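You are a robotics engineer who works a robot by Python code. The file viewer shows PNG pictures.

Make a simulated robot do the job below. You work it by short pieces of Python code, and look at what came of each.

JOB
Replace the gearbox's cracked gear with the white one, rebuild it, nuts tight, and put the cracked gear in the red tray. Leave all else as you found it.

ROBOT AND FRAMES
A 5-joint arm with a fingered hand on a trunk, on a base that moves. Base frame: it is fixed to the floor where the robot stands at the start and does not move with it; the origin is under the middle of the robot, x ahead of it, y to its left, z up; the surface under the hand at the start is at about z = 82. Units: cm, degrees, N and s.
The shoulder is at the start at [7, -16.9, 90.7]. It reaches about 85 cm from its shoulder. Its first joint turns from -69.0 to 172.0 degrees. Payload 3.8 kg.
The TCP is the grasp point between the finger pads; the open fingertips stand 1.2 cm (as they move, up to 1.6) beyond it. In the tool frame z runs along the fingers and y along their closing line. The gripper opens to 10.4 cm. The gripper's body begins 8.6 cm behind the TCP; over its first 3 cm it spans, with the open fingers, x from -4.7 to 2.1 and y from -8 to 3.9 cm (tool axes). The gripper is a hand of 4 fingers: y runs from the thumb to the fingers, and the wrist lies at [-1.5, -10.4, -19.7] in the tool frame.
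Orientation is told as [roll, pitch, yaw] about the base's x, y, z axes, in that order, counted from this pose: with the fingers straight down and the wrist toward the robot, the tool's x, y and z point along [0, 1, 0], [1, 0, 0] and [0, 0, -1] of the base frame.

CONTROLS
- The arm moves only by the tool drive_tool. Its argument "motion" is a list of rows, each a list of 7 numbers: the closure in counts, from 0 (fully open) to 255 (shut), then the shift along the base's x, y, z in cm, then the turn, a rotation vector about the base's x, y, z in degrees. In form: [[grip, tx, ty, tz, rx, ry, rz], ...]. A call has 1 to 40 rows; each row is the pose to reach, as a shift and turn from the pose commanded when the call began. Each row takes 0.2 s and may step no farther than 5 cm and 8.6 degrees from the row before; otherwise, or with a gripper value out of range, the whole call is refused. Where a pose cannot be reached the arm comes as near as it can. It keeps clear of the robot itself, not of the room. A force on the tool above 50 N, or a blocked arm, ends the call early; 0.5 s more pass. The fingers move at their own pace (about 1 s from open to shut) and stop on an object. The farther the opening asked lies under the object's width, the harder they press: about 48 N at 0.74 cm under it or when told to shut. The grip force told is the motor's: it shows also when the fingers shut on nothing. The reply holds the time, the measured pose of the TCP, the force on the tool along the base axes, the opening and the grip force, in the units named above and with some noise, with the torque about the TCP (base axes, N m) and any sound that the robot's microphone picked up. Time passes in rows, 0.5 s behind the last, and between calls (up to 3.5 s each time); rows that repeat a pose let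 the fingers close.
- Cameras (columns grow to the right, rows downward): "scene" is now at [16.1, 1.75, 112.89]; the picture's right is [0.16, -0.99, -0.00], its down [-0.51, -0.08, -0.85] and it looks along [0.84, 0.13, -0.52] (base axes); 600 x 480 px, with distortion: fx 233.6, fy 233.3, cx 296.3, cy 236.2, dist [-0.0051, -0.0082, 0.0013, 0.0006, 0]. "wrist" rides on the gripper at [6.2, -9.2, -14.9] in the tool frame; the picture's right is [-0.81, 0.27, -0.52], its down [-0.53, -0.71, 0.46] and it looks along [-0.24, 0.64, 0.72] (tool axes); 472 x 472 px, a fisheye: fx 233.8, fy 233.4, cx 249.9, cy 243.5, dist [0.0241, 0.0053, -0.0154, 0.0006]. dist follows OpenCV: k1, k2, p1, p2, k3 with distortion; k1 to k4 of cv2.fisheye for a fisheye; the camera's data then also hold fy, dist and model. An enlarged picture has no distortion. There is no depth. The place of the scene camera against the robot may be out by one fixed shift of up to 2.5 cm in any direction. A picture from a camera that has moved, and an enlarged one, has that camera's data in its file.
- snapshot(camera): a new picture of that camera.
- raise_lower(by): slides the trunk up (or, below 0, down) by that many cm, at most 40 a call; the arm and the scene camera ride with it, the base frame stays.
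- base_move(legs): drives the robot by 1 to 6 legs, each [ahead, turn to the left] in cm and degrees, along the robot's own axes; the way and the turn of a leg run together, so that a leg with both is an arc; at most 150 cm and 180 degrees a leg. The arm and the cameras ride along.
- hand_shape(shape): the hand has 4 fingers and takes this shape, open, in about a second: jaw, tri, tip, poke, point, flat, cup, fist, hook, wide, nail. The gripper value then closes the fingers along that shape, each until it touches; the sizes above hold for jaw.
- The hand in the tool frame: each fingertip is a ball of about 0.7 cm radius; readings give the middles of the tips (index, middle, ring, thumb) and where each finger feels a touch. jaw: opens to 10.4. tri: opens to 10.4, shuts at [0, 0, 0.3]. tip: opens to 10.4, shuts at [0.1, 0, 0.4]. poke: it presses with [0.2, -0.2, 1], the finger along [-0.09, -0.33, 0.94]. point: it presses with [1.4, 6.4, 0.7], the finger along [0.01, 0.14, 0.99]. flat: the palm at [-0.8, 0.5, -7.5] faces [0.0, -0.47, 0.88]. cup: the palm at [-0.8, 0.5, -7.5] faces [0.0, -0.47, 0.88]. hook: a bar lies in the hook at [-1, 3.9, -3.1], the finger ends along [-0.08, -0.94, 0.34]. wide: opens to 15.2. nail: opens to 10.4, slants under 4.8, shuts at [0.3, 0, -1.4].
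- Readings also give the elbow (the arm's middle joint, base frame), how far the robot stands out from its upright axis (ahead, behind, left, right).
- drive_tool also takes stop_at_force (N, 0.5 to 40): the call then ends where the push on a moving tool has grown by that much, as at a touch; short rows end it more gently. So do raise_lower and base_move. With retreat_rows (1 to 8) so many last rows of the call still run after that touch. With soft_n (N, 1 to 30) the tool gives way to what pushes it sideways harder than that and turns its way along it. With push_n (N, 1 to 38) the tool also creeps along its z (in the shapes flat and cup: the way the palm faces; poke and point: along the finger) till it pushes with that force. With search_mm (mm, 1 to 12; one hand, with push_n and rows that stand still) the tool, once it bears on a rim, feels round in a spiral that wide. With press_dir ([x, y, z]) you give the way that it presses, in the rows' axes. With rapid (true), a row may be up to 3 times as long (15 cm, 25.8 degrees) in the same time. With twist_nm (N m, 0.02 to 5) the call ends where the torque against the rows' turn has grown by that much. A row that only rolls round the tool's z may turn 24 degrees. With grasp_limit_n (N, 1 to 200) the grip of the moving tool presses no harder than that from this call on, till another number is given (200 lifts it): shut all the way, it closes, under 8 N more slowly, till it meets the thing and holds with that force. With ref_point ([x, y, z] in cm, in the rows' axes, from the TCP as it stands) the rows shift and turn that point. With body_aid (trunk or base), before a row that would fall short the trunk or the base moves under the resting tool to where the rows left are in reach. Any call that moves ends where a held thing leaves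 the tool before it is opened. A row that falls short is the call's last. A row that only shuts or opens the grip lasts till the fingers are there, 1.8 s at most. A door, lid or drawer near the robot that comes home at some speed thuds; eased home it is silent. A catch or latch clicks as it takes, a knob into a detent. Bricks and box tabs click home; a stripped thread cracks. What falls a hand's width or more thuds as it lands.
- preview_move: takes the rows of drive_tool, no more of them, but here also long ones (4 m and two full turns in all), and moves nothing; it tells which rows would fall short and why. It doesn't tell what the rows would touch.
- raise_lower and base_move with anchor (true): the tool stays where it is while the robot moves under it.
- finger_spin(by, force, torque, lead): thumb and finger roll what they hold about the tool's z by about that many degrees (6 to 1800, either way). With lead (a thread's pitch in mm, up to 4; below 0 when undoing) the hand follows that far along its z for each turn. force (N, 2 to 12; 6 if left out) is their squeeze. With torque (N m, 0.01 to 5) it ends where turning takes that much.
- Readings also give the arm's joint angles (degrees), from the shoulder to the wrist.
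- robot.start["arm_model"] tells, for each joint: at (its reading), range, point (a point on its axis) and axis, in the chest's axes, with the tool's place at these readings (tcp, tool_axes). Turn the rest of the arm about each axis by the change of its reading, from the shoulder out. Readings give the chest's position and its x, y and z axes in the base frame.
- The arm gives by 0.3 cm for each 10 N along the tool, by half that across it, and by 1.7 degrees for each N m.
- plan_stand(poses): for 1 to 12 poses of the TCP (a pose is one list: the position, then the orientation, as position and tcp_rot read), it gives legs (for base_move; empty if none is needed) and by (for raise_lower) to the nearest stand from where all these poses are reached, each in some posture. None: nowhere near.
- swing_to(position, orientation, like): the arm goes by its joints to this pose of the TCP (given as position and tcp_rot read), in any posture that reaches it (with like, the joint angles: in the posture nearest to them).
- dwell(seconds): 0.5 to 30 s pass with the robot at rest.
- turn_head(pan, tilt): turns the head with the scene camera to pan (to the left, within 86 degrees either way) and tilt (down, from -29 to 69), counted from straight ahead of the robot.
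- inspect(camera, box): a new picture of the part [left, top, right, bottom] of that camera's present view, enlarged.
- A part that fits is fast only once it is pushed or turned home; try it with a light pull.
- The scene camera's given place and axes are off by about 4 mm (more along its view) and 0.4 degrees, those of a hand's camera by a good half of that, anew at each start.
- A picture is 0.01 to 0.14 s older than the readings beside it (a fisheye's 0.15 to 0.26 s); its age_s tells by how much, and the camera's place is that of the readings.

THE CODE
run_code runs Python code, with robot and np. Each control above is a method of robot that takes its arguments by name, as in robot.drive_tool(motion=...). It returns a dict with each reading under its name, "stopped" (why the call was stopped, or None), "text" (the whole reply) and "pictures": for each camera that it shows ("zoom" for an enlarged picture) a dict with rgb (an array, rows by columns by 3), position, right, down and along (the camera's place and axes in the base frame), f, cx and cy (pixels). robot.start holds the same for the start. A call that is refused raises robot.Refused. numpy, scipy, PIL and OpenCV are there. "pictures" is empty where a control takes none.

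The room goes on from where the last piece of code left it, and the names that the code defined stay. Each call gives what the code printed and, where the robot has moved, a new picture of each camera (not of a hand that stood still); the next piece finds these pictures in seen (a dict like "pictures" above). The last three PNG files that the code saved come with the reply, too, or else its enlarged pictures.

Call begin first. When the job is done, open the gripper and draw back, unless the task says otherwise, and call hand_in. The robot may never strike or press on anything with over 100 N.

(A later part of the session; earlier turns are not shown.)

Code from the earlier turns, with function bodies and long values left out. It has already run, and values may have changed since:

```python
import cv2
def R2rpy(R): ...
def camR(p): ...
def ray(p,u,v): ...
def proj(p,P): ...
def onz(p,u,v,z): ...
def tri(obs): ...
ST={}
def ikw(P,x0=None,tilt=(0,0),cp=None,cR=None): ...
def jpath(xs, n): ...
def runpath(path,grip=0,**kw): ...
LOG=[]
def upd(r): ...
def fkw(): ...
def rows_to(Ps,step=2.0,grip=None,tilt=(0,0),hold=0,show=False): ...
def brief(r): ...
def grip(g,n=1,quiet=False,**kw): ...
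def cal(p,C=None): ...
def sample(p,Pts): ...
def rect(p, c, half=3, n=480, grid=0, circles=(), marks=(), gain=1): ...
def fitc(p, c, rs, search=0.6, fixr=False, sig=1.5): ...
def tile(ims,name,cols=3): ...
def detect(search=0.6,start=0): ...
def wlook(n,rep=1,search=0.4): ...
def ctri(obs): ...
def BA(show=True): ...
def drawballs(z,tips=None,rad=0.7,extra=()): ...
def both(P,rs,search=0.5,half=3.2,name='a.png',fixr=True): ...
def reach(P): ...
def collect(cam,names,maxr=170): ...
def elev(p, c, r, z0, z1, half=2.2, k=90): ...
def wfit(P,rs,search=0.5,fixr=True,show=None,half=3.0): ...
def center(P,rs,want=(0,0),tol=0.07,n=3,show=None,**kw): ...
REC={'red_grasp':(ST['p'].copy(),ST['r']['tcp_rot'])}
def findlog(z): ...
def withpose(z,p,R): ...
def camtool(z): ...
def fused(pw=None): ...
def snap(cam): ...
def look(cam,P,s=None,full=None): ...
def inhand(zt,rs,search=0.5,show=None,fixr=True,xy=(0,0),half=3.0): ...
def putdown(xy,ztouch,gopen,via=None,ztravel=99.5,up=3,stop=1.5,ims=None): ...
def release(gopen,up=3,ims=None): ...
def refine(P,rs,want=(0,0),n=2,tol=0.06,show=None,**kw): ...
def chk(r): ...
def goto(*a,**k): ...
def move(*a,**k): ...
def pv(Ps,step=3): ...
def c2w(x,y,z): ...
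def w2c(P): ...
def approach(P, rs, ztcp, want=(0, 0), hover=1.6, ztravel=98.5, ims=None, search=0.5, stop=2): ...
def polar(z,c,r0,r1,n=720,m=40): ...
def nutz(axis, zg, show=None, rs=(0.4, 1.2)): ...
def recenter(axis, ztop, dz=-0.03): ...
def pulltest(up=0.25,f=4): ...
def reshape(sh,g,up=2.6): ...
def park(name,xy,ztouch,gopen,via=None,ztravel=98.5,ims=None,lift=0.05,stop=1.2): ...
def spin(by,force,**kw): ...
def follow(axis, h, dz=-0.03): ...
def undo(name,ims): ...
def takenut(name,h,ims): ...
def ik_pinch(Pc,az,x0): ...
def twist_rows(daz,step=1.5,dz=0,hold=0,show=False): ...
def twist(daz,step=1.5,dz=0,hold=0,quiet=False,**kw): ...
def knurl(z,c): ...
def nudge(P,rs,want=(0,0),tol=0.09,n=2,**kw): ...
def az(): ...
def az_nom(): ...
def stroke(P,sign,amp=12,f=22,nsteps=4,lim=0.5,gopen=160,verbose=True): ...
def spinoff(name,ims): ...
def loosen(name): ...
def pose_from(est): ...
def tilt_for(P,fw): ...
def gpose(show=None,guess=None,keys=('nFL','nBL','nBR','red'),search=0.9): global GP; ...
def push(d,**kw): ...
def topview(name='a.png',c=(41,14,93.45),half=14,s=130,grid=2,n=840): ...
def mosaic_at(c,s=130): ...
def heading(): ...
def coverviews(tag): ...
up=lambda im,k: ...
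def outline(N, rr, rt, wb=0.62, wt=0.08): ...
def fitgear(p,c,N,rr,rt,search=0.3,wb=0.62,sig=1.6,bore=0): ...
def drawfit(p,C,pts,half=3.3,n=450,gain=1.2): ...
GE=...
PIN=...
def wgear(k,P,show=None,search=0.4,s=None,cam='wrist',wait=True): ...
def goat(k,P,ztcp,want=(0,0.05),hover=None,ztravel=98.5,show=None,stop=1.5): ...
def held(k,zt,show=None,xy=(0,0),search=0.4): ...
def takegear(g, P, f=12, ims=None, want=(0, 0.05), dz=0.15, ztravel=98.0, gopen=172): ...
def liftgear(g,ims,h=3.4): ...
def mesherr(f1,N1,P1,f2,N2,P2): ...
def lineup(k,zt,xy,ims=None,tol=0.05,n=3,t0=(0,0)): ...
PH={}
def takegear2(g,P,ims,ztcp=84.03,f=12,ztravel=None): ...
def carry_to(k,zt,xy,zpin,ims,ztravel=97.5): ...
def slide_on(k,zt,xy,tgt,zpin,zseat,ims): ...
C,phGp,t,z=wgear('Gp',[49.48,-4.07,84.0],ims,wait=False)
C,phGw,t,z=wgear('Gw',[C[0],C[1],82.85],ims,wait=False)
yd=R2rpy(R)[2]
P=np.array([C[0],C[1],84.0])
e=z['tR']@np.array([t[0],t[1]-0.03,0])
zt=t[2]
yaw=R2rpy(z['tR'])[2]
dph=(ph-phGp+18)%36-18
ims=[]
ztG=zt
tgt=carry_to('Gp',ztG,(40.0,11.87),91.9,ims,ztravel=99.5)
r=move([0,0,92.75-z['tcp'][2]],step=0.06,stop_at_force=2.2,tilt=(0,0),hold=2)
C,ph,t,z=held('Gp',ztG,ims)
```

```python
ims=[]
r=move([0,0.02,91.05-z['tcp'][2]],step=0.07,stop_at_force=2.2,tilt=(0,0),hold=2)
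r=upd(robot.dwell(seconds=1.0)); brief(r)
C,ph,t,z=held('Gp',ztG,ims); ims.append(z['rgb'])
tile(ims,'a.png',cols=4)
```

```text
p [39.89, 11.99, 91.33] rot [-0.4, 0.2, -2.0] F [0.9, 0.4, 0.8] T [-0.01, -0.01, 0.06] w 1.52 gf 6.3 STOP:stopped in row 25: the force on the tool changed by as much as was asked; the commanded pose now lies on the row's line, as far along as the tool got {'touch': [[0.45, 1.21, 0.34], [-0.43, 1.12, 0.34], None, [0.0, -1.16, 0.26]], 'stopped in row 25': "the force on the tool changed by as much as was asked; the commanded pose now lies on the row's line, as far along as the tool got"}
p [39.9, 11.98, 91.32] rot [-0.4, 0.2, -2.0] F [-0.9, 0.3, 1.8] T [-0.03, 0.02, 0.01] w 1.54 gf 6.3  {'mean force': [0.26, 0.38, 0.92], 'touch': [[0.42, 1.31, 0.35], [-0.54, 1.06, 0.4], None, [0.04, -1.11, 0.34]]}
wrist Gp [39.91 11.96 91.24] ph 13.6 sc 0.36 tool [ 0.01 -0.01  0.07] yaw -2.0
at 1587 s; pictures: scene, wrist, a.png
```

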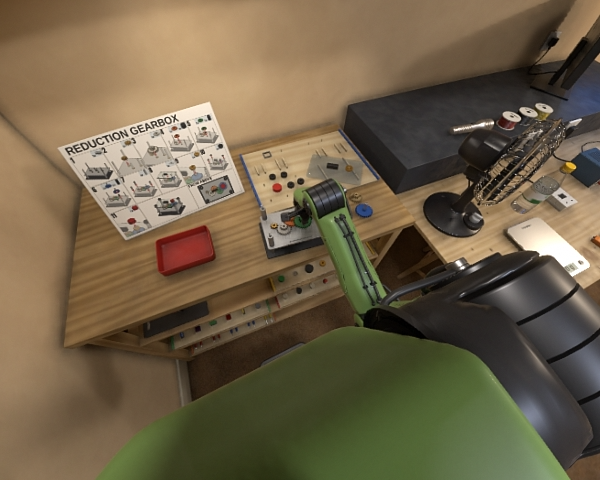

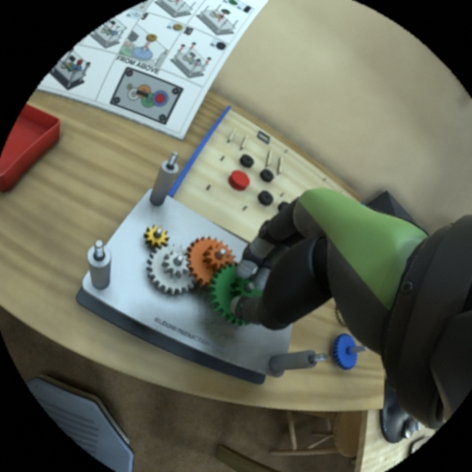

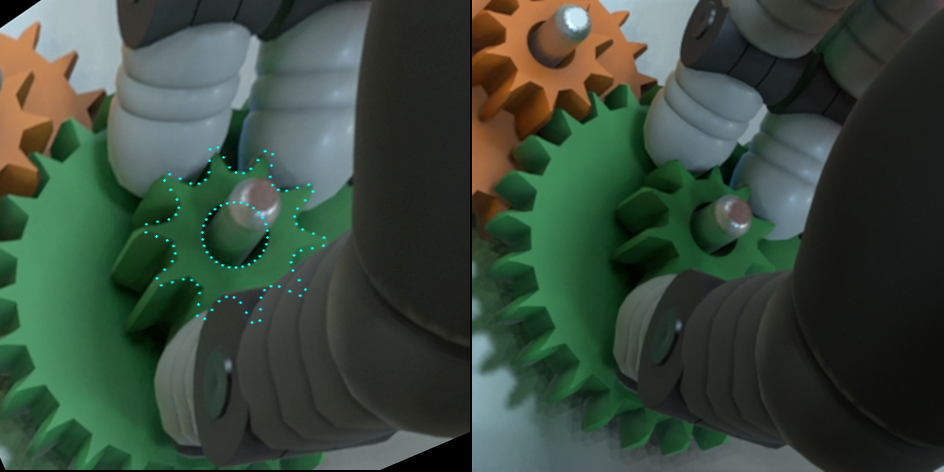

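```python
ims=[]
move([0,0,0.05],quiet=True,tilt=(0,0))
REC['G_put']=release(183,up=3,ims=None)
r=goto([[40,12,98],[43,-11,98]],step=2,quiet=True)
upd(robot.dwell(seconds=0.5))
C,PH['Op'],t,z=wgear('Op',[*PIN['O'],90.03],ims,cam='scene',s=50,wait=False)
C,PH['Gw'],t,z=wgear('Gw',[*PIN['G'],89.9],ims,cam='scene',s=50,wait=False)
C,PH['Gp'],t,z=wgear('Gp',[*PIN['G'],91.05],ims,cam='scene',s=50,wait=False)
print(mesherr(PH['Op'],10,PIN['O'],PH['Gw'],26,PIN['G']))
C,phB,t,z=wgear('Bw',[42.63,-11.0,83.75],ims,wait=False)
zz=look('scene',[41.5,10,90.5],s=50); ims.append(cv2.resize(zz['rgb'],(470,376)))
ims.append(rect(zz,[42,8.59,91.5],half=3,n=470,marks=[(42,8.59)],grid=1))
tile(ims,'a.png',cols=3)
for P in ([42.63,-11.0,83.95],[41.9,8.5,91.15],[41.9,8.5,93]):
    x,t,R,_=ikw(np.array(P)); print(P,R2rpy(R),np.round(x))
print(REC['B_park'])
for i,l in enumerate(LOG):
    p=l.get('position')
    if p is not None and l.get('shape')=='tri' and 4<l.get('grip_width',0)<7.5 and l['time_s']>1000: print(i,l['time_s'],p,l['tcp_rot'],l['grip_width'],l['gripper_force'],l.get('touch'),(l['stopped'] or '')[:30])
```

```text
p [39.9, 11.98, 91.32] rot [-0.1, 0.1, -2.5] F [-1.2, 0.1, 0.7] T [0.0, 0.03, -0.03] w 2.82 gf 0.1  {'mean force': [-0.13, -0.08, 0.62]}
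p [39.93, 11.95, 94.39] rot [0.1, 0.0, -3.1] F [-0.5, 0.1, 0.2] T [0.03, 0.02, 0.02] w 2.82 gf 0.1  
scene Op [41.98 14.85 90.03] ph 21.2 sc 0.46 tool [  9.23 -24.25   7.37] yaw -66.9
scene Gw [40.   11.83 89.9 ] ph 9.1 sc 0.44 tool [  6.22 -22.26   7.54] yaw -66.9
scene Gp [39.95 11.84 91.05] ph 14.9 sc 0.40 tool [  6.19 -22.26   6.39] yaw -66.9
72.62485955347483
wrist Bw [ 42.62 -10.87  83.75] ph 11.5 sc 0.33 tool [-0.28 -0.48 14.11] yaw -66.9
[42.63, -11.0, 83.95] [  0.    -0.   -52.84] [  4.  33.  97. -84.  65.]
[41.9, 8.5, 91.15] [  0.    -0.   -10.61] [  7.  14. 119. -91.  23.]
[41.9, 8.5, 93] [  0.    -0.   -11.32] [  9.  14. 121. -95.  23.]
((array([ 42.23, -11.29,  83.91]), array([[ 0.8 ,  0.59,  0.  ],
       [ 0.59, -0.8 , -0.  ],
       [ 0.  ,  0.  , -1.  ]])), [0.0, -0.2, -53.6])
576 1200.8 [41.83, 8.6, 93.57] [-0.2, -0.1, -10.8] 6.89 0.1 None 
577 1201.5 [42.11, 8.73, 93.44] [0.1, 0.1, -11.1] 6.89 0.0 None 
578 1202.0 [42.12, 8.75, 93.45] [0.1, 0.1, -11.1] 6.89 0.0 None 
579 1204.9 [41.98, 8.6, 91.1] [0.2, 0.2, -10.6] 6.89 0.1 None 
580 1205.4 [41.97, 8.6, 91.09] [0.2, 0.2, -10.6] 6.89 0.2 None 
581 1207.2 [41.88, 8.54, 91.17] [0.2, 0.2, -10.6] 5.1 12.4 [[0.75, 2.9, 0.44], [-0.69, 2.81, 0.37], None, [0.11, -3.03, 0.3]] 
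582 1207.7 [41.89, 8.54, 91.17] [0.2, 0.2, -10.6] 5.08 11.9 [[0.77, 2.93, 0.43], [-0.7, 2.79, 0.44], None, [0.08, -2.97, 0.32]] 
583 1208.7 [41.9, 8.5, 91.16] [0.2, 0.2, -10.6] 5.07 12.4 [[0.8, 2.97, 0.4], [-0.7, 2.79, 0.3], None, [0.26, -2.97, 0.27]] 
584 1211.3 [42.02, 8.54, 92.01] [0.1, 0.2, -10.7] 5.06 12.0 [[0.9, 2.95, 0.33], [-0.63, 2.83, 0.4], None, [0.07, -2.97, 0.28]] 
585 1211.8 [42.02, 8.53, 92.01] [-0.1, 0.1, -10.7] 5.06 11.8 [[0.93, 2.87, 0.4], [-0.73, 2.74, 0.46], None, [0.06, -2.95, 0.29]] 
586 1215.8 [41.98, 8.58, 94.63] [-0.3, -0.1, -11.4] 4.95 12.2 [[0.97, 2.89, 0.34], [-0.61, 2.67, 0.43], None, [-0.03, -2.88, 0.32]] 
587 1216.4 [41.96, 8.58, 94.61] [-0.3, -0.1, -11.4] 4.94 11.9 [[1.06, 2.82, 0.41], [-0.67, 2.76, 0.4], None, [0.01, -2.95, 0.31]] 
588 1220.6 [42.99, -11.05, 88.51] [0.1, 0.1, -59.8] 4.91 11.7 [[0.9, 2.96, 0.36], [-0.69, 2.69, 0.43], None, [0.14, -3.0, 0.31]] 
589 1221.1 [42.99, -11.03, 88.51] [0.1, 0.1, -59.8] 4.91 12.2 [[0.95, 2.92, 0.46], [-0.63, 2.64, 0.35], None, [0.15, -3.06, 0.35]] 
590 1221.6 [43.0, -11.02, 88.52] [0.1, 0.1, -59.8] 4.91 12.0 [[0.88, 2.87, 0.44], [-0.71, 2.61, 0.45], None, [0.11, -2.96, 0.33]] 
591 1223.6 [42.16, -11.36, 85.36] [0.0, -0.2, -56.3] 4.91 11.8 [[0.89, 2.9, 0.37], [-0.69, 2.55, 0.42], None, [0.07, -3.0, 0.3]] 
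592 1224.1 [42.16, -11.36, 85.37] [0.0, -0.2, -56.3] 4.91 12.3 [[0.86, 2.92, 0.41], [-0.7, 2.6, 0.43], None, [0.14, -3.05, 0.33]] 
593 1224.7 [42.24, -11.25, 85.26] [0.0, -0.2, -55.6] 4.91 11.8 [[0.95, 2.97, 0.33], [-0.69, 2.64, 0.45], None, [0.08, -2.98, 0.32]] 
594 1228.1 [42.12, -11.3, 83.95] [0.1, 0.0, -54.1] 4.91 11.7 [[0.9, 2.96, 0.42], [-0.65, 2.6, 0.34], None, [0.16, -3.05, 0.35]] stopped in row 15: the force o
595 1228.6 [42.15, -11.25, 83.96] [0.0, -0.2, -53.6] 4.91 11.8 [[0.89, 2.95, 0.44], [-0.73, 2.56, 0.42], None, [0.12, -2.96, 0.29]] 
596 1229.9 [42.16, -11.27, 83.94] [0.0, -0.2, -53.6] 7.25 0.2 None 
597 1230.5 [42.16, -11.26, 83.94] [0.0, -0.2, -53.6] 7.26 0.1 None 
598 1233.2 [42.26, -11.27, 90.01] [0.1, -0.1, -63.3] 7.26 0.0 None 
599 1235.3 [54.03, -11.98, 99.11] [-0.1, 0.0, -51.5] 7.26 0.1 None 
600 1235.8 [54.06, -12.01, 99.11] [0.0, 0.1, -51.7] 7.26 0.1 None 
601 1236.3 [54.05, -12.02, 99.11] [0.0, 0.1, -51.7] 7.26 0.1 None
at 1594 s; pictures: scene, wrist, a.png
```

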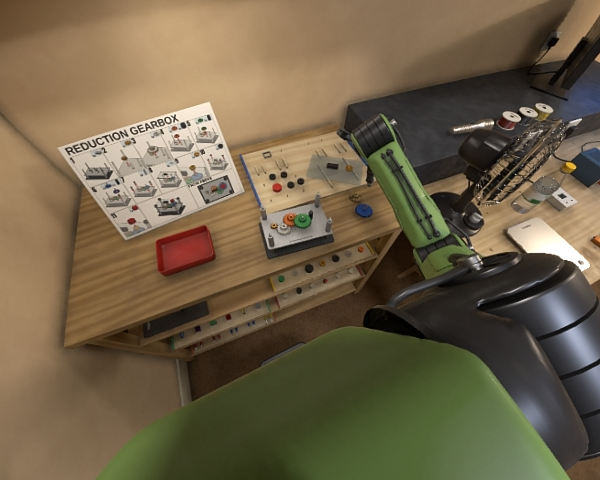

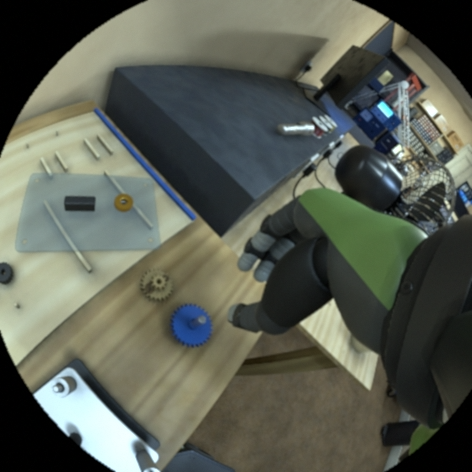

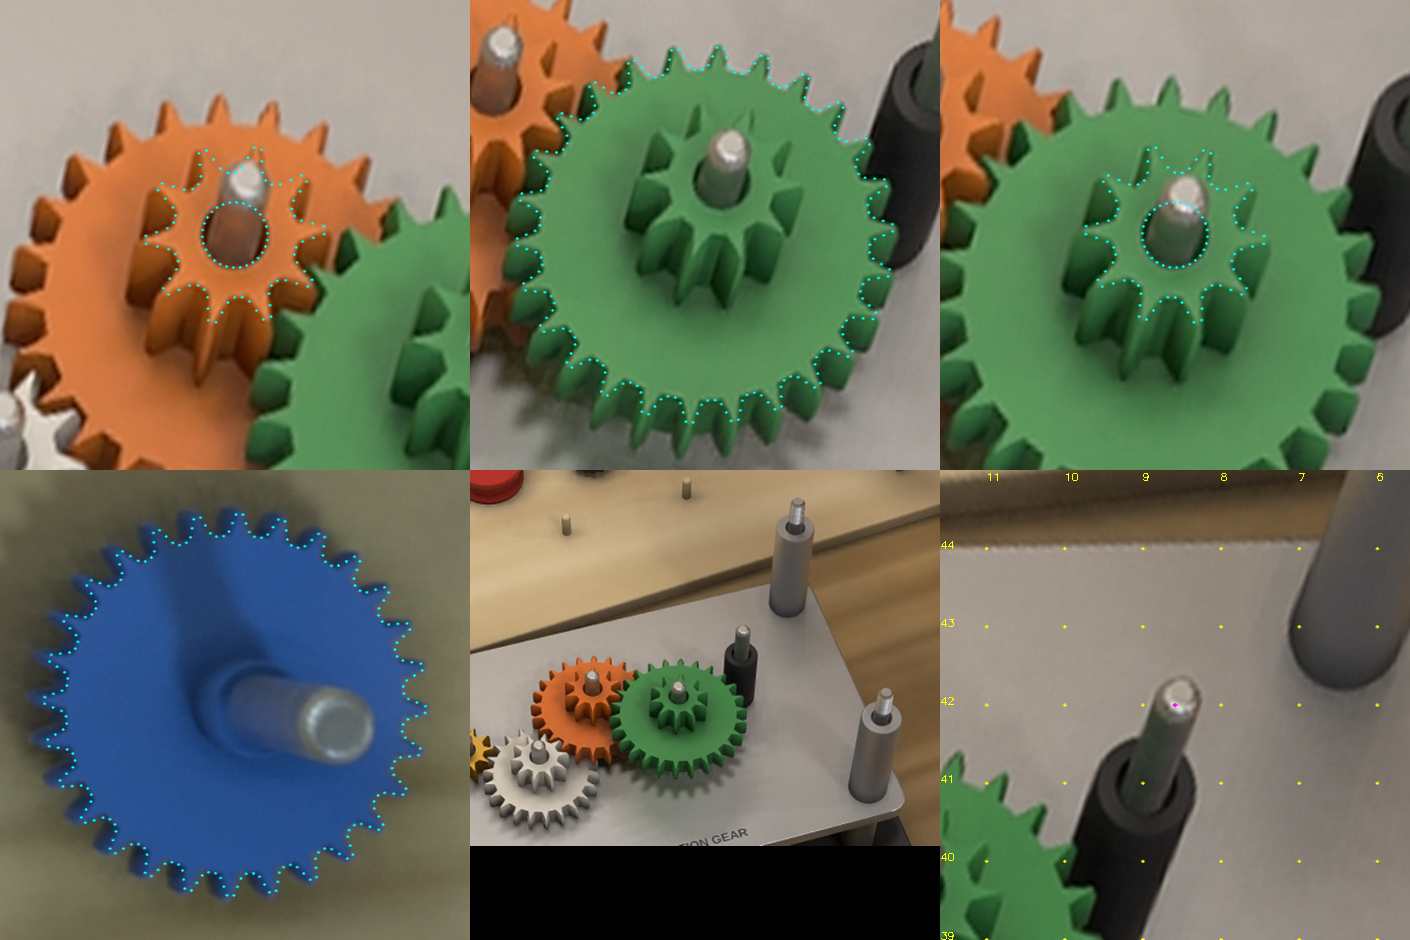

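```python
ims=[]
grip(84,n=2,quiet=True)
PB=np.array([42.62,-10.95,83.75])
r=goto([[42.62,-10.95,89.5]],step=1.2,quiet=True)
C,phB,t,z=wgear('Bw',PB,ims)
r=goto([[C[0],C[1],85.6]],step=0.5,stop_at_force=2)
C,phB,t,z=wgear('Bw',PB,ims)
e=z['tR']@np.array([t[0]-0.05,t[1]-0.0,0])
r=move([[e[0],e[1],-0.2],[e[0],e[1],83.8-z['tcp'][2]]],step=0.15,stop_at_force=1.5,tilt=(0,0),hold=2)
C,phB,t,z=wgear('Bw',PB,ims); print(z['tcp'],ST['r']['fingertips'])
ims.append(drawballs(z))
tile(ims,'a.png',cols=4)
```

```text
wrist Bw [ 42.6  -10.93  83.75] ph 11.4 sc 0.30 tool [ 0.04 -0.08  5.68] yaw -61.2
p [42.61, -10.88, 85.69] rot [-0.2, 0.1, -55.1] F [0.3, -0.1, 0.2] T [0.02, -0.04, 0.01] w 7.09 gf 0.0  
wrist Bw [ 42.64 -10.97  83.75] ph 11.9 sc 0.27 tool [-0.02  0.08  1.93] yaw -55.2
p [42.72, -10.9, 83.77] rot [0.0, -0.1, -52.1] F [0.4, 0.0, 0.3] T [0.0, 0.0, 0.0] w 7.09 gf 0.1  {'mean force': [0.35, -0.02, 0.13]}
wrist Bw [ 42.63 -10.91  83.75] ph 12.1 sc 0.25 tool [ 0.03 -0.07  0.01] yaw -52.1
[ 42.66 -10.98  83.76] [[0.9, 4.11, 0.38], [-0.89, 4.16, 0.44], [-2.48, -0.73, -5.54], [0.04, -4.28, 0.32]]
at 1604 s; pictures: scene, wrist, a.png
```

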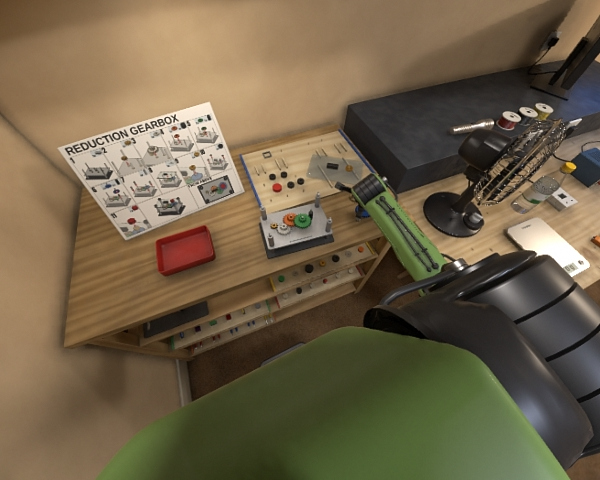

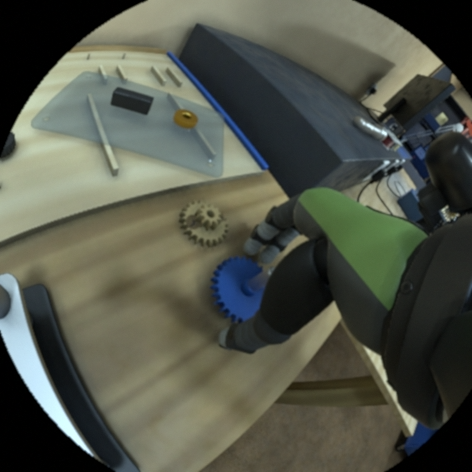

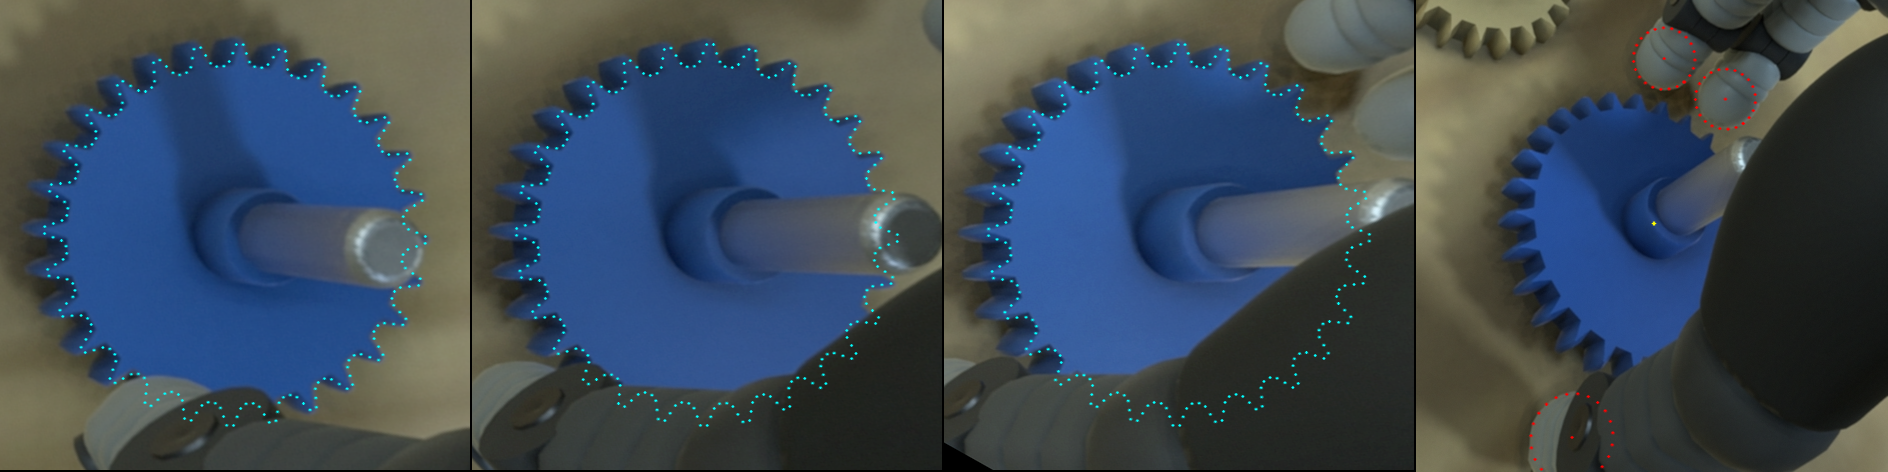

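```python
ims=[]
def bview():
    upd(robot.dwell(seconds=0.5)); full=snap('wrist'); P=full['tcp']+full['tR']@np.array([0,0,-0.6]); return look('wrist',P,s=120,full=full)
zb0=bview(); ims.append(zb0['rgb'])
r=grip(255,n=7,grasp_limit_n=10); print(r['fingertips'])
zb1=bview(); ims.append(zb1['rgb']); C,ph,t,z=held('Bw',0.01,None)
r=move([0,0,0.7],step=0.1,stop_at_force=3,tilt=(0,0),hold=4)
zb2=bview(); ims.append(zb2['rgb']); C,ph,t,z=held('Bw',0.01,None)
r=move([[0,0,0.6],[0,0,0],[0,0,0.6],[0,0,0.0]],step=0.15,tilt=(0,0),hold=6)
zb3=bview(); ims.append(zb3['rgb']); C,ph,t,z=held('Bw',0.01,None)
tile(ims,'a.png',cols=4)
```

```text
p [42.73, -10.92, 83.77] rot [0.0, -0.1, -52.1] F [0.2, 0.0, -0.3] T [-0.04, 0.0, 0.0] w 5.08 gf 9.8  {'mean force': [0.01, -0.02, -0.05], 'touch': [[0.81, 2.62, 0.48], [-0.61, 2.62, 0.39], None, [0.13, -3.2, 0.31]]}
[[0.92, 3.19, 0.41], [-0.89, 2.94, 0.4], [-2.51, -0.56, -6.45], [0.0, -3.55, 0.32]]
wrist Bw [ 42.73 -10.65  83.75] ph 11.0 sc 0.24 tool [ 0.26 -0.22  0.01] yaw -52.1
p [42.67, -10.93, 84.49] rot [0.3, 0.0, -53.6] F [-0.5, -0.9, -0.7] T [-0.01, -0.02, 0.01] w 5.08 gf 9.4  {'mean force': [-0.18, 0.26, -0.25], 'touch': [[0.8, 2.69, 0.29], [-0.52, 2.58, 0.47], None, [0.07, -3.18, 0.29]]}
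wrist Bw [ 42.87 -10.61  84.48] ph 11.7 sc 0.22 tool [ 0.35 -0.14  0.01] yaw -53.6
p [42.66, -10.96, 84.53] rot [-0.4, 0.0, -53.2] F [0.2, 0.1, -0.1] T [-0.04, -0.01, 0.04] w 5.06 gf 9.9  {'mean force': [0.06, -0.19, -0.15], 'touch': [[0.8, 2.71, 0.44], [-0.83, 2.57, 0.37], None, [0.1, -3.12, 0.29]]}
wrist Bw [ 42.83 -10.55  84.5 ] ph 11.8 sc 0.22 tool [ 0.38 -0.24  0.01] yaw -53.3
at 1616 s; pictures: scene, wrist, a.png
```

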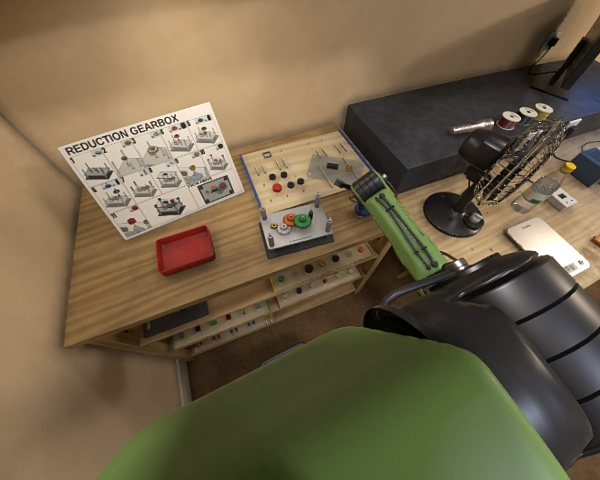

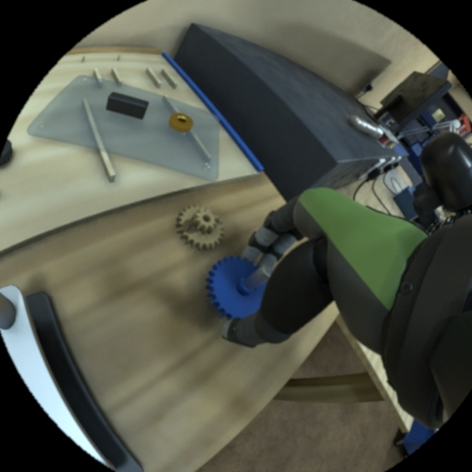

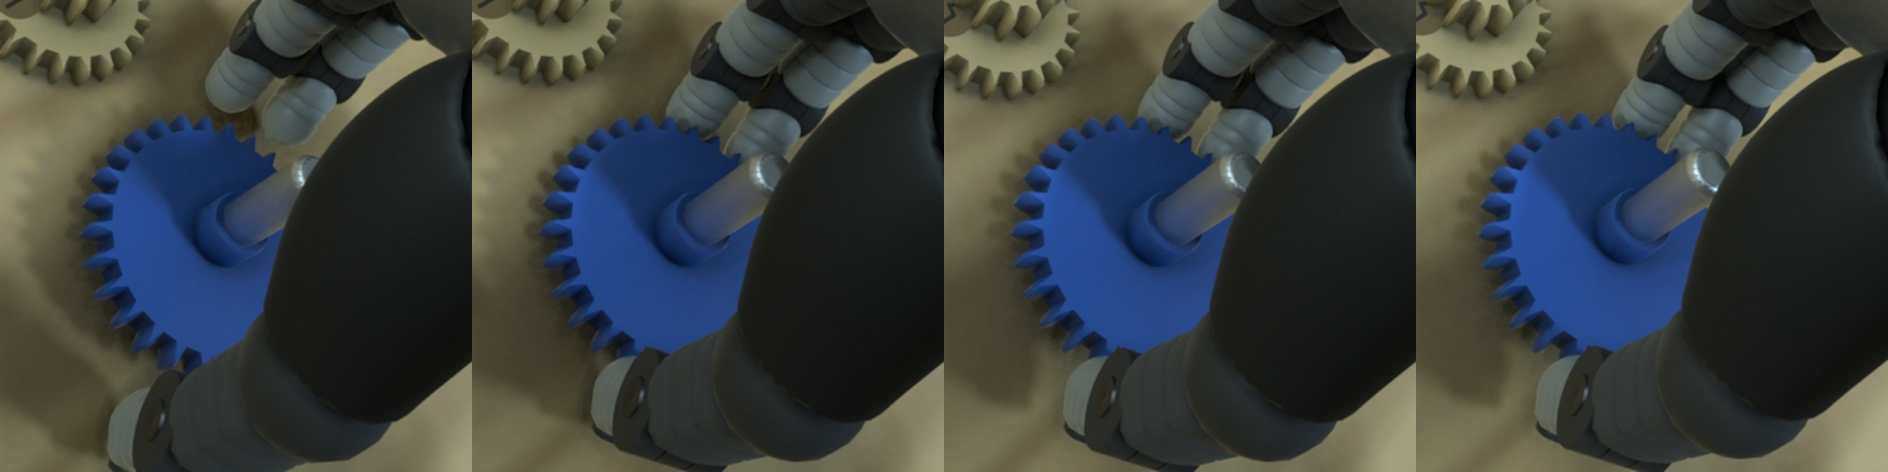

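```python
def bpose(z,show=None,guess=(0.35,-0.2),zt=0.01,H=3.6):
    P=z['tcp']+z['tR']@np.array([guess[0],guess[1],zt])
    N,rr,rt=GE['Bw']; C,ph,sc,pts=fitgear(z,P,N,rr,rt,search=0.3); t=z['tR'].T@(C-z['tcp'])
    P2=z['tcp']+z['tR']@np.array([t[0],t[1],zt-H]); c,r_,s=fitc(z,P2,[0.36],search=0.5,fixr=True); t2=z['tR'].T@(c-z['tcp'])
    print('wheel',t,'ph %.1f'%ph,'top',t2,'lean',np.degrees((t2-t)[:2]/H),'world',C,round(sc,2),round(s,2))
    if show is not None: show+=[drawfit(z,C,pts,half=3.5,n=470),rect(z,P2,half=1.5,n=470,circles=[(c[0],c[1],0.36)])]
    return t,t2,C,ph
ims=[]
for zz in (zb1,zb2,zb3): bpose(zz,ims)
upd(robot.dwell(seconds=3)); zb4=bview(); bpose(zb4,ims)
tile(ims,'a.png',cols=4)
```

```text
wheel [ 0.26 -0.21  0.01] ph 11.2 top [ 0.56 -0.31 -3.59] lean [ 4.82 -1.6 ] world [ 42.73 -10.66  83.75] 0.23 0.27
wheel [ 0.27 -0.23  0.01] ph 9.6 top [ 0.58 -0.34 -3.59] lean [ 4.92 -1.74] world [ 42.75 -10.59  84.48] 0.23 0.27
wheel [ 0.38 -0.25  0.01] ph 11.7 top [ 0.58 -0.26 -3.59] lean [ 3.17 -0.19] world [ 42.83 -10.55  84.49] 0.22 0.3
wheel [ 0.36 -0.21  0.01] ph 0.1 top [ 0.44 -0.12 -3.59] lean [1.34 1.45] world [ 42.84 -10.59  84.49] 0.22 0.29
at 1620 s; pictures: scene, wrist, a.png
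```

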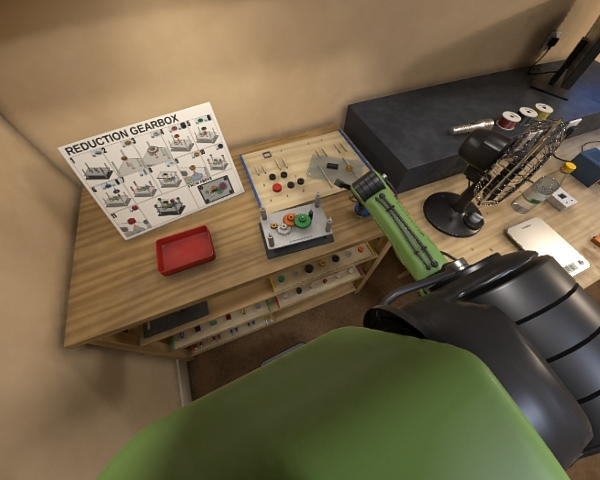

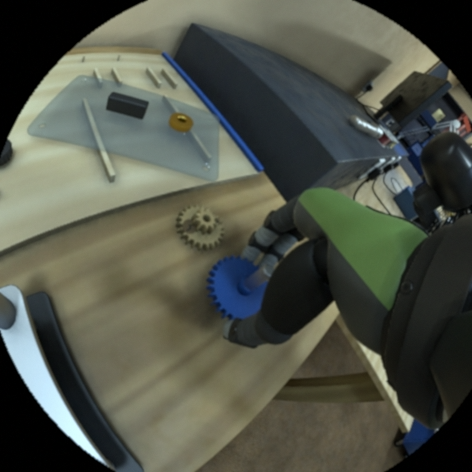

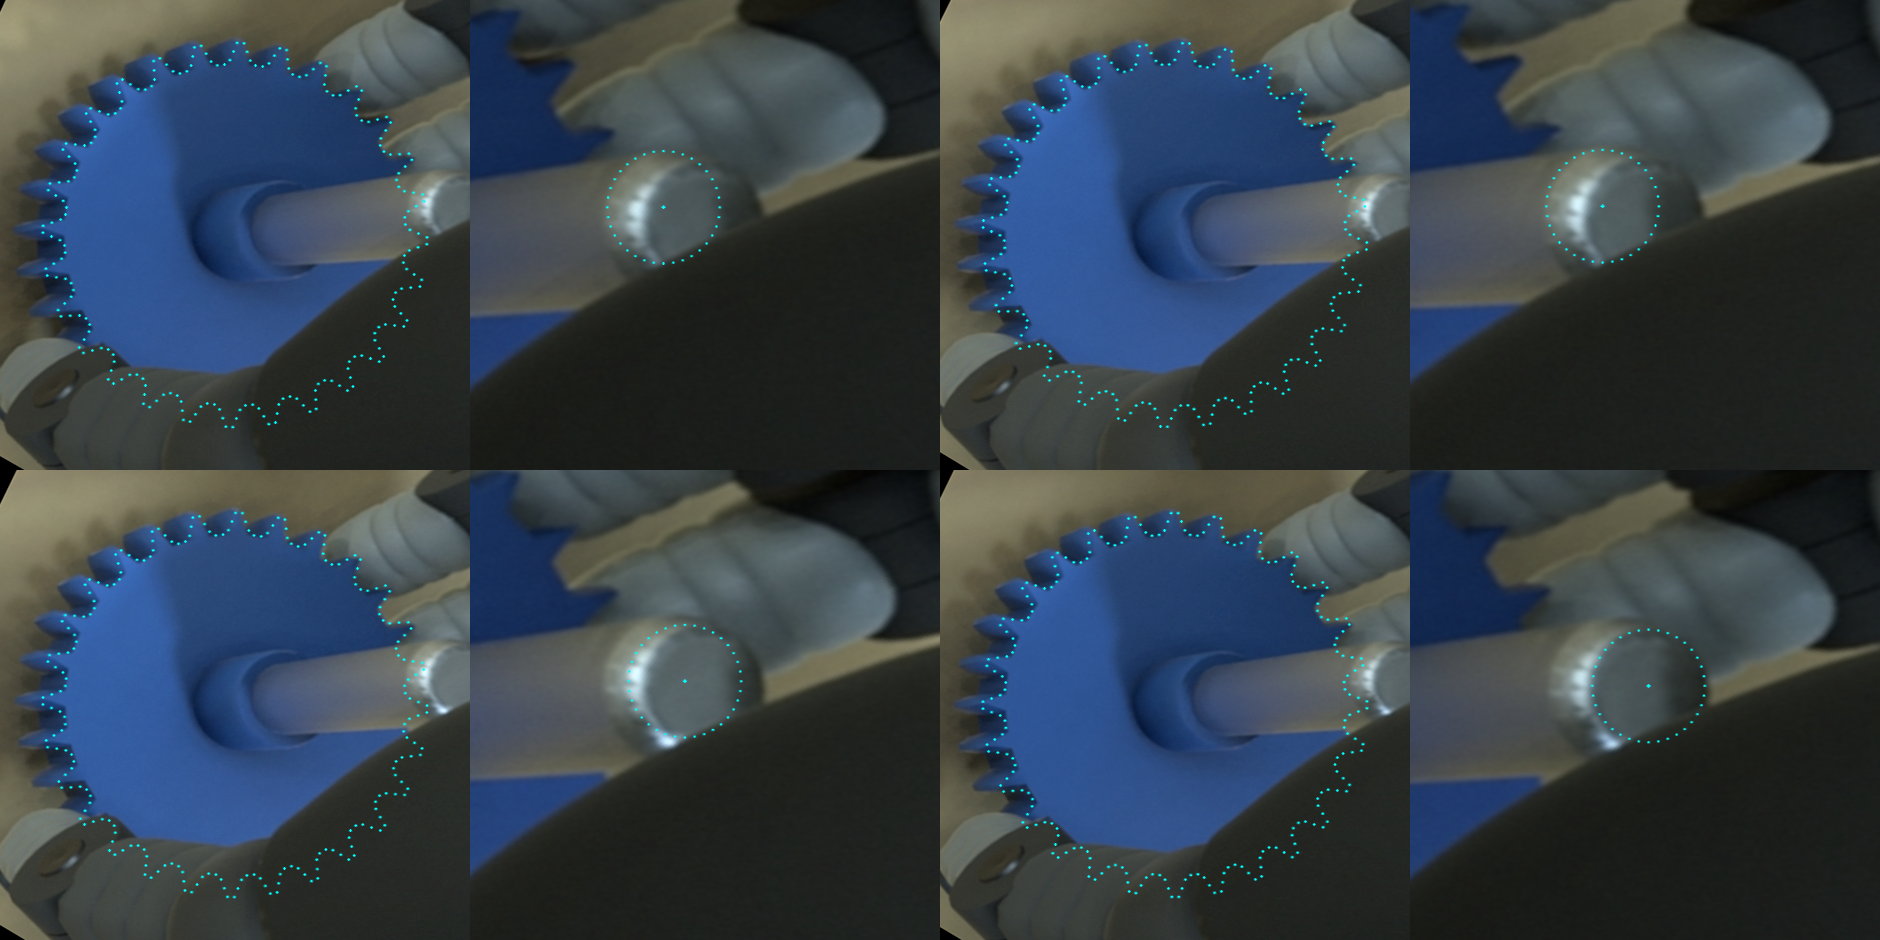

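```python
ims=[]
p=ST['p']
r=goto([[p[0],p[1],88.5]],step=0.5,quiet=True); zz=bview(); t,t2,C,ph=bpose(zz); ims.append(zz['rgb'])
x,t_,R,_=ikw(np.array([42.0,8.6,93])); off=R@np.array([t[0],t[1],0]); tgt=np.array([41.98,8.62])-off[:2]
r=goto([[p[0],p[1],97.3],[tgt[0],tgt[1],97.3]],step=1.2)
zz=bview(); t,t2,C,ph=bpose(zz,ims); yaw=R2rpy(zz['tR'])[2]
x,t_,R,_=ikw(np.array([tgt[0],tgt[1],91.9])); yd=R2rpy(R)[2]
print(yaw,yd,'mesh',mesherr(PH['Gp'],10,PIN['G'],ph+yd-yaw,28,PIN['B']))
P=[42,8.62,91.85]; z2=look('wrist',P); ims.append(rect(z2,P,half=3,n=470,marks=[(42,8.62)]))
tile(ims,'a.png',cols=4)
```

```text
wheel [ 0.39 -0.16  0.01] ph 7.1 top [ 0.33 -0.15 -3.59] lean [-0.96  0.04] world [ 42.91 -10.64  88.35] 0.21 0.26
p [41.98, 8.17, 97.49] rot [0.0, -0.2, -13.8] F [0.1, 0.3, -0.6] T [0.0, 0.01, -0.02] w 4.98 gf 10.0  {'touch': [[0.87, 2.84, 0.33], [-0.72, 2.55, 0.46], None, [0.12, -3.08, 0.33]]}
wheel [ 0.38 -0.16  0.01] ph 12.2 top [ 0.42 -0.09 -3.59] lean [0.75 1.18] world [41.89  8.56 97.44] 0.25 0.26
-13.797314659032002 -11.615490345586336 mesh 74.68942358868071
at 1628 s; pictures: scene, wrist, a.png
```

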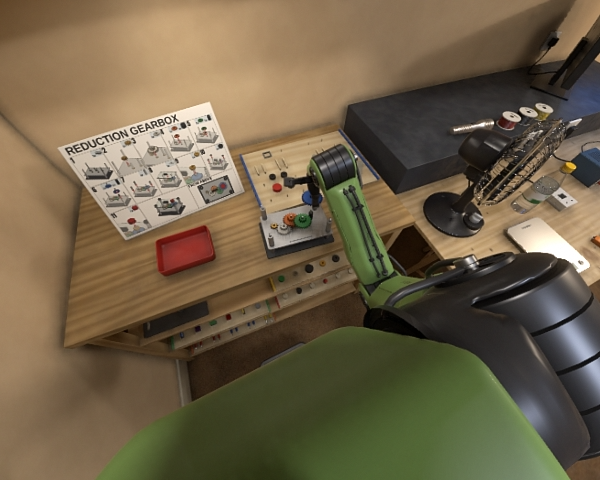

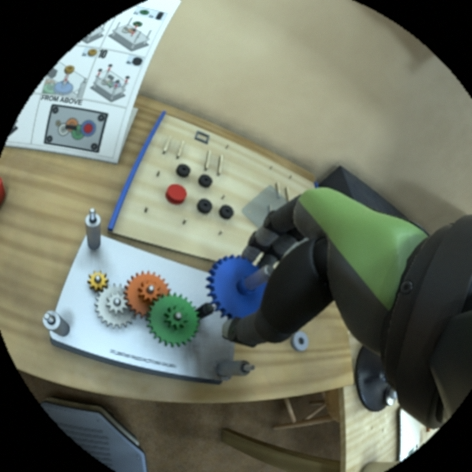

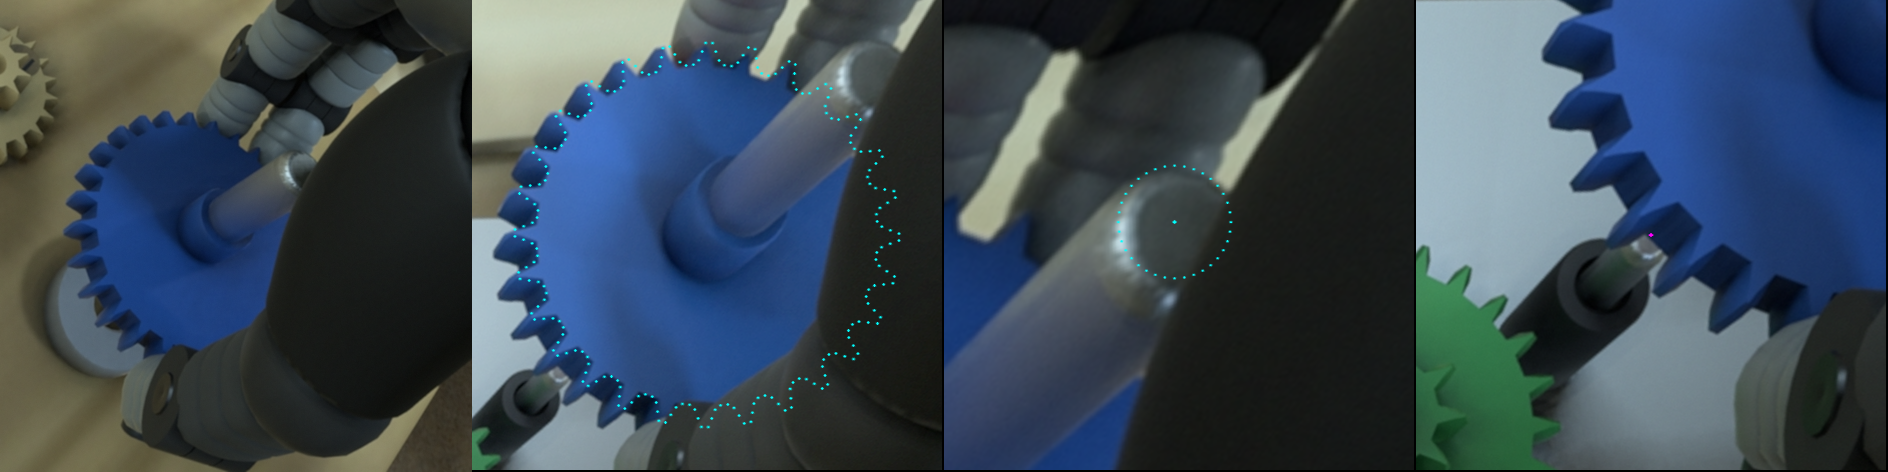

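```python
ims=[]
r=goto([[tgt[0],tgt[1],93.3]],step=0.4,stop_at_force=2.2)
for i in range(3):
    zz=bview(); t,t2,C,ph=bpose(zz)
    e=np.array([41.96-C[0],8.63-C[1],0])
    if np.linalg.norm(e)<0.07 or i==2: break
    move(e*0.8,quiet=True,tilt=(0,0))
r=move([0,0,92.15-zz['tcp'][2]],step=0.06,stop_at_force=2.0,tilt=(0,0),hold=2)
r=upd(robot.dwell(seconds=1.0)); brief(r)
zz=bview(); t,t2,C,ph=bpose(zz,ims); ims.append(zz['rgb'])
print('mesh',mesherr(PH['Gp'],10,PIN['G'],ph,28,PIN['B']))
tile(ims,'a.png',cols=4)
```

```text
p [41.93, 8.1, 93.26] rot [0.2, 0.1, -12.2] F [0.1, 0.1, -0.7] T [0.01, 0.01, 0.0] w 4.98 gf 10.2  {'touch': [[0.94, 2.71, 0.32], [-0.79, 2.54, 0.38], None, [-0.04, -3.05, 0.24]]}
wheel [ 0.37 -0.21  0.01] ph 1.8 top [ 0.39 -0.14 -3.59] lean [0.33 1.19] world [41.84  8.56 93.24] 0.26 0.28
wheel [ 0.4  -0.22  0.01] ph 2.0 top [ 0.41 -0.15 -3.59] lean [0.14 1.04] world [41.98  8.66 93.24] 0.26 0.28
p [42.08, 8.17, 92.43] rot [-0.1, 0.1, -11.6] F [0.0, -0.1, -0.3] T [-0.05, -0.01, -0.03] w 4.99 gf 10.2  {'mean force': [-0.31, 0.07, -0.1], 'touch': [[0.79, 2.63, 0.38], [-0.85, 2.51, 0.42], None, [0.06, -3.08, 0.34]]}
p [42.08, 8.19, 92.44] rot [-0.1, 0.1, -11.6] F [-0.2, 0.4, 0.1] T [-0.01, 0.0, 0.0] w 5.0 gf 10.1  {'mean force': [0.02, -0.03, -0.49], 'touch': [[0.85, 2.72, 0.36], [-0.84, 2.37, 0.45], None, [0.03, -3.11, 0.32]]}
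wheel [ 0.38 -0.23  0.01] ph 2.6 top [ 0.52 -0.2  -3.59] lean [2.27 0.33] world [41.94  8.64 92.32] 0.27 0.28
mesh 103.41593176761035
at 1638 s; pictures: scene, wrist, a.png
```

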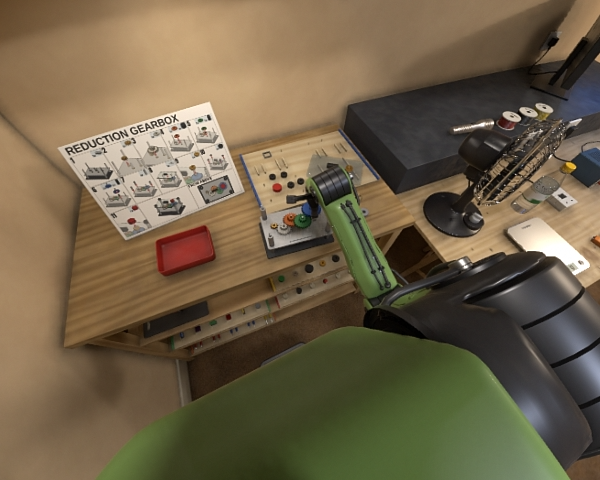

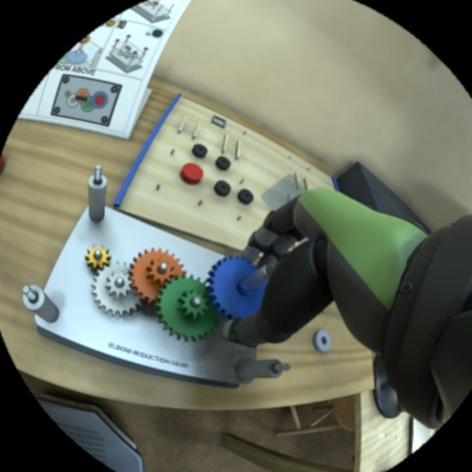

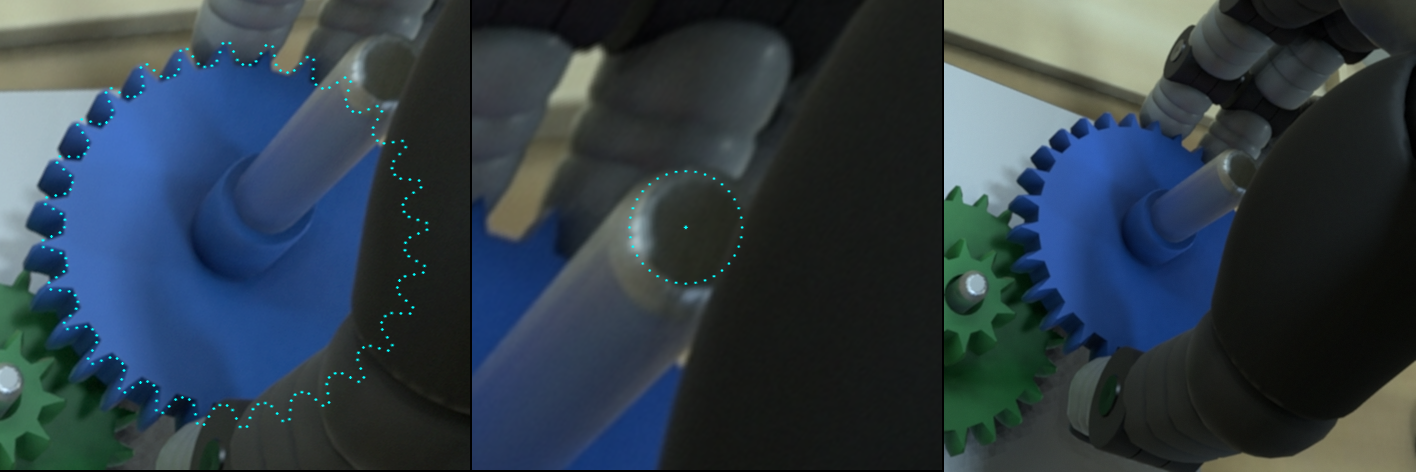

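```python
ims=[]
r=move([0,0,90.95-zz['tcp'][2]],step=0.06,stop_at_force=2.2,tilt=(0,0),hold=2)
r=upd(robot.dwell(seconds=1.0)); brief(r)
zz=bview(); t,t2,C,ph=bpose(zz,ims); ims.append(zz['rgb'])
tile(ims,'a.png',cols=4)
```

```text
p [42.09, 8.12, 91.9] rot [0.0, 0.1, -11.6] F [-0.4, -0.2, -1.3] T [0.02, -0.03, 0.03] w 4.94 gf 10.1 STOP:stopped in row 9: the force on the tool changed by as much as was asked; the commanded pose now lies on the row's line, as far along as the tool got {'touch': [[0.86, 2.73, 0.32], [-0.85, 2.53, 0.47], None, [0.17, -3.1, 0.32]], 'stopped in row 9': "the force on the tool changed by as much as was asked; the commanded pose now lies on the row's line, as far along as the tool got"}
p [42.1, 8.16, 91.89] rot [0.1, 0.2, -11.6] F [-0.6, -0.6, -0.3] T [0.02, 0.02, -0.02] w 4.94 gf 10.2  {'mean force': [-1.11, -0.39, 0.06], 'touch': [[0.95, 2.72, 0.36], [-0.87, 2.56, 0.44], None, [0.09, -3.21, 0.25]]}
wheel [ 0.36 -0.2   0.01] ph 2.4 top [ 0.47 -0.17 -3.59] lean [1.72 0.35] world [41.94  8.6  91.79] 0.26 0.25
at 1642 s; pictures: scene, wrist, a.png
```

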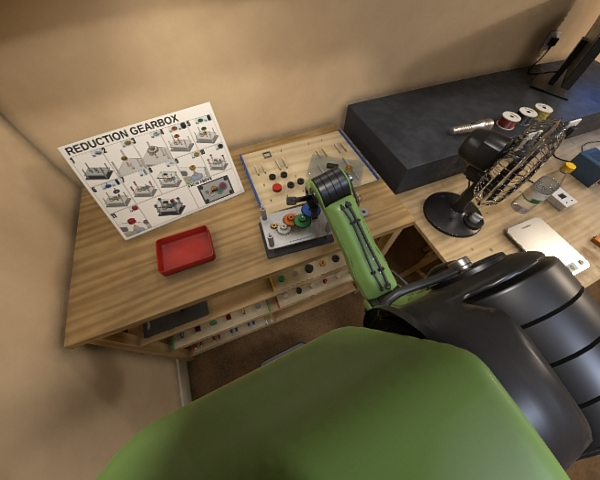

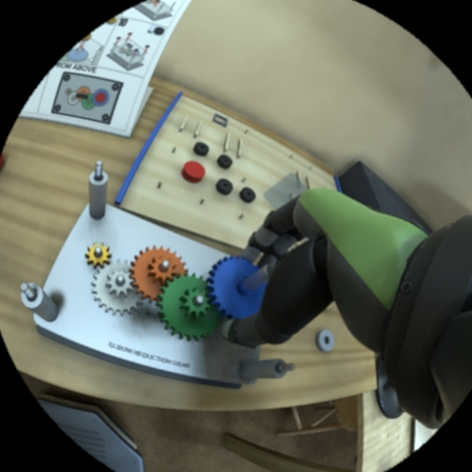

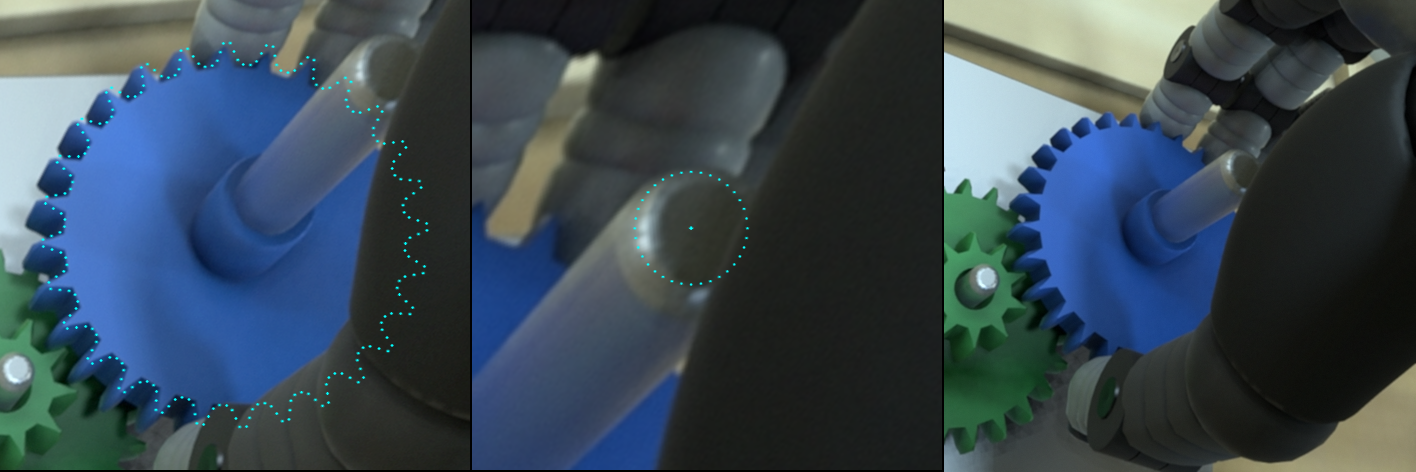

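```python
ims=[]
r=move([[-0.08,-0.02,0],[-0.08,-0.02,90.95-zz['tcp'][2]]],step=0.06,stop_at_force=2.8,tilt=(0,0),hold=2)
r=upd(robot.dwell(seconds=1.0)); brief(r)
zz=bview(); t,t2,C,ph=bpose(zz,ims); ims.append(zz['rgb'])
tile(ims,'a.png',cols=4)
```

```text
p [41.99, 8.26, 90.99] rot [-0.2, -0.1, -10.9] F [-0.7, 1.6, 1.9] T [0.02, -0.02, 0.02] w 4.93 gf 10.2  {'mean force': [-0.3, 0.51, 1.44], 'touch': [[0.97, 2.65, 0.44], [-0.8, 2.56, 0.37], None, [0.05, -3.1, 0.35]]}
p [41.99, 8.26, 90.99] rot [-0.2, -0.1, -10.9] F [-0.4, -0.4, 1.6] T [-0.05, -0.01, 0.03] w 4.93 gf 10.0  {'mean force': [0.29, 0.48, 1.95], 'touch': [[0.94, 2.75, 0.42], [-0.78, 2.54, 0.38], None, [0.09, -3.11, 0.29]]}
wheel [ 0.39 -0.17  0.01] ph 2.7 top [ 0.49 -0.12 -3.59] lean [1.58 0.88] world [41.91  8.68 90.95] 0.28 0.26
at 1647 s; pictures: scene, wrist, a.png
```

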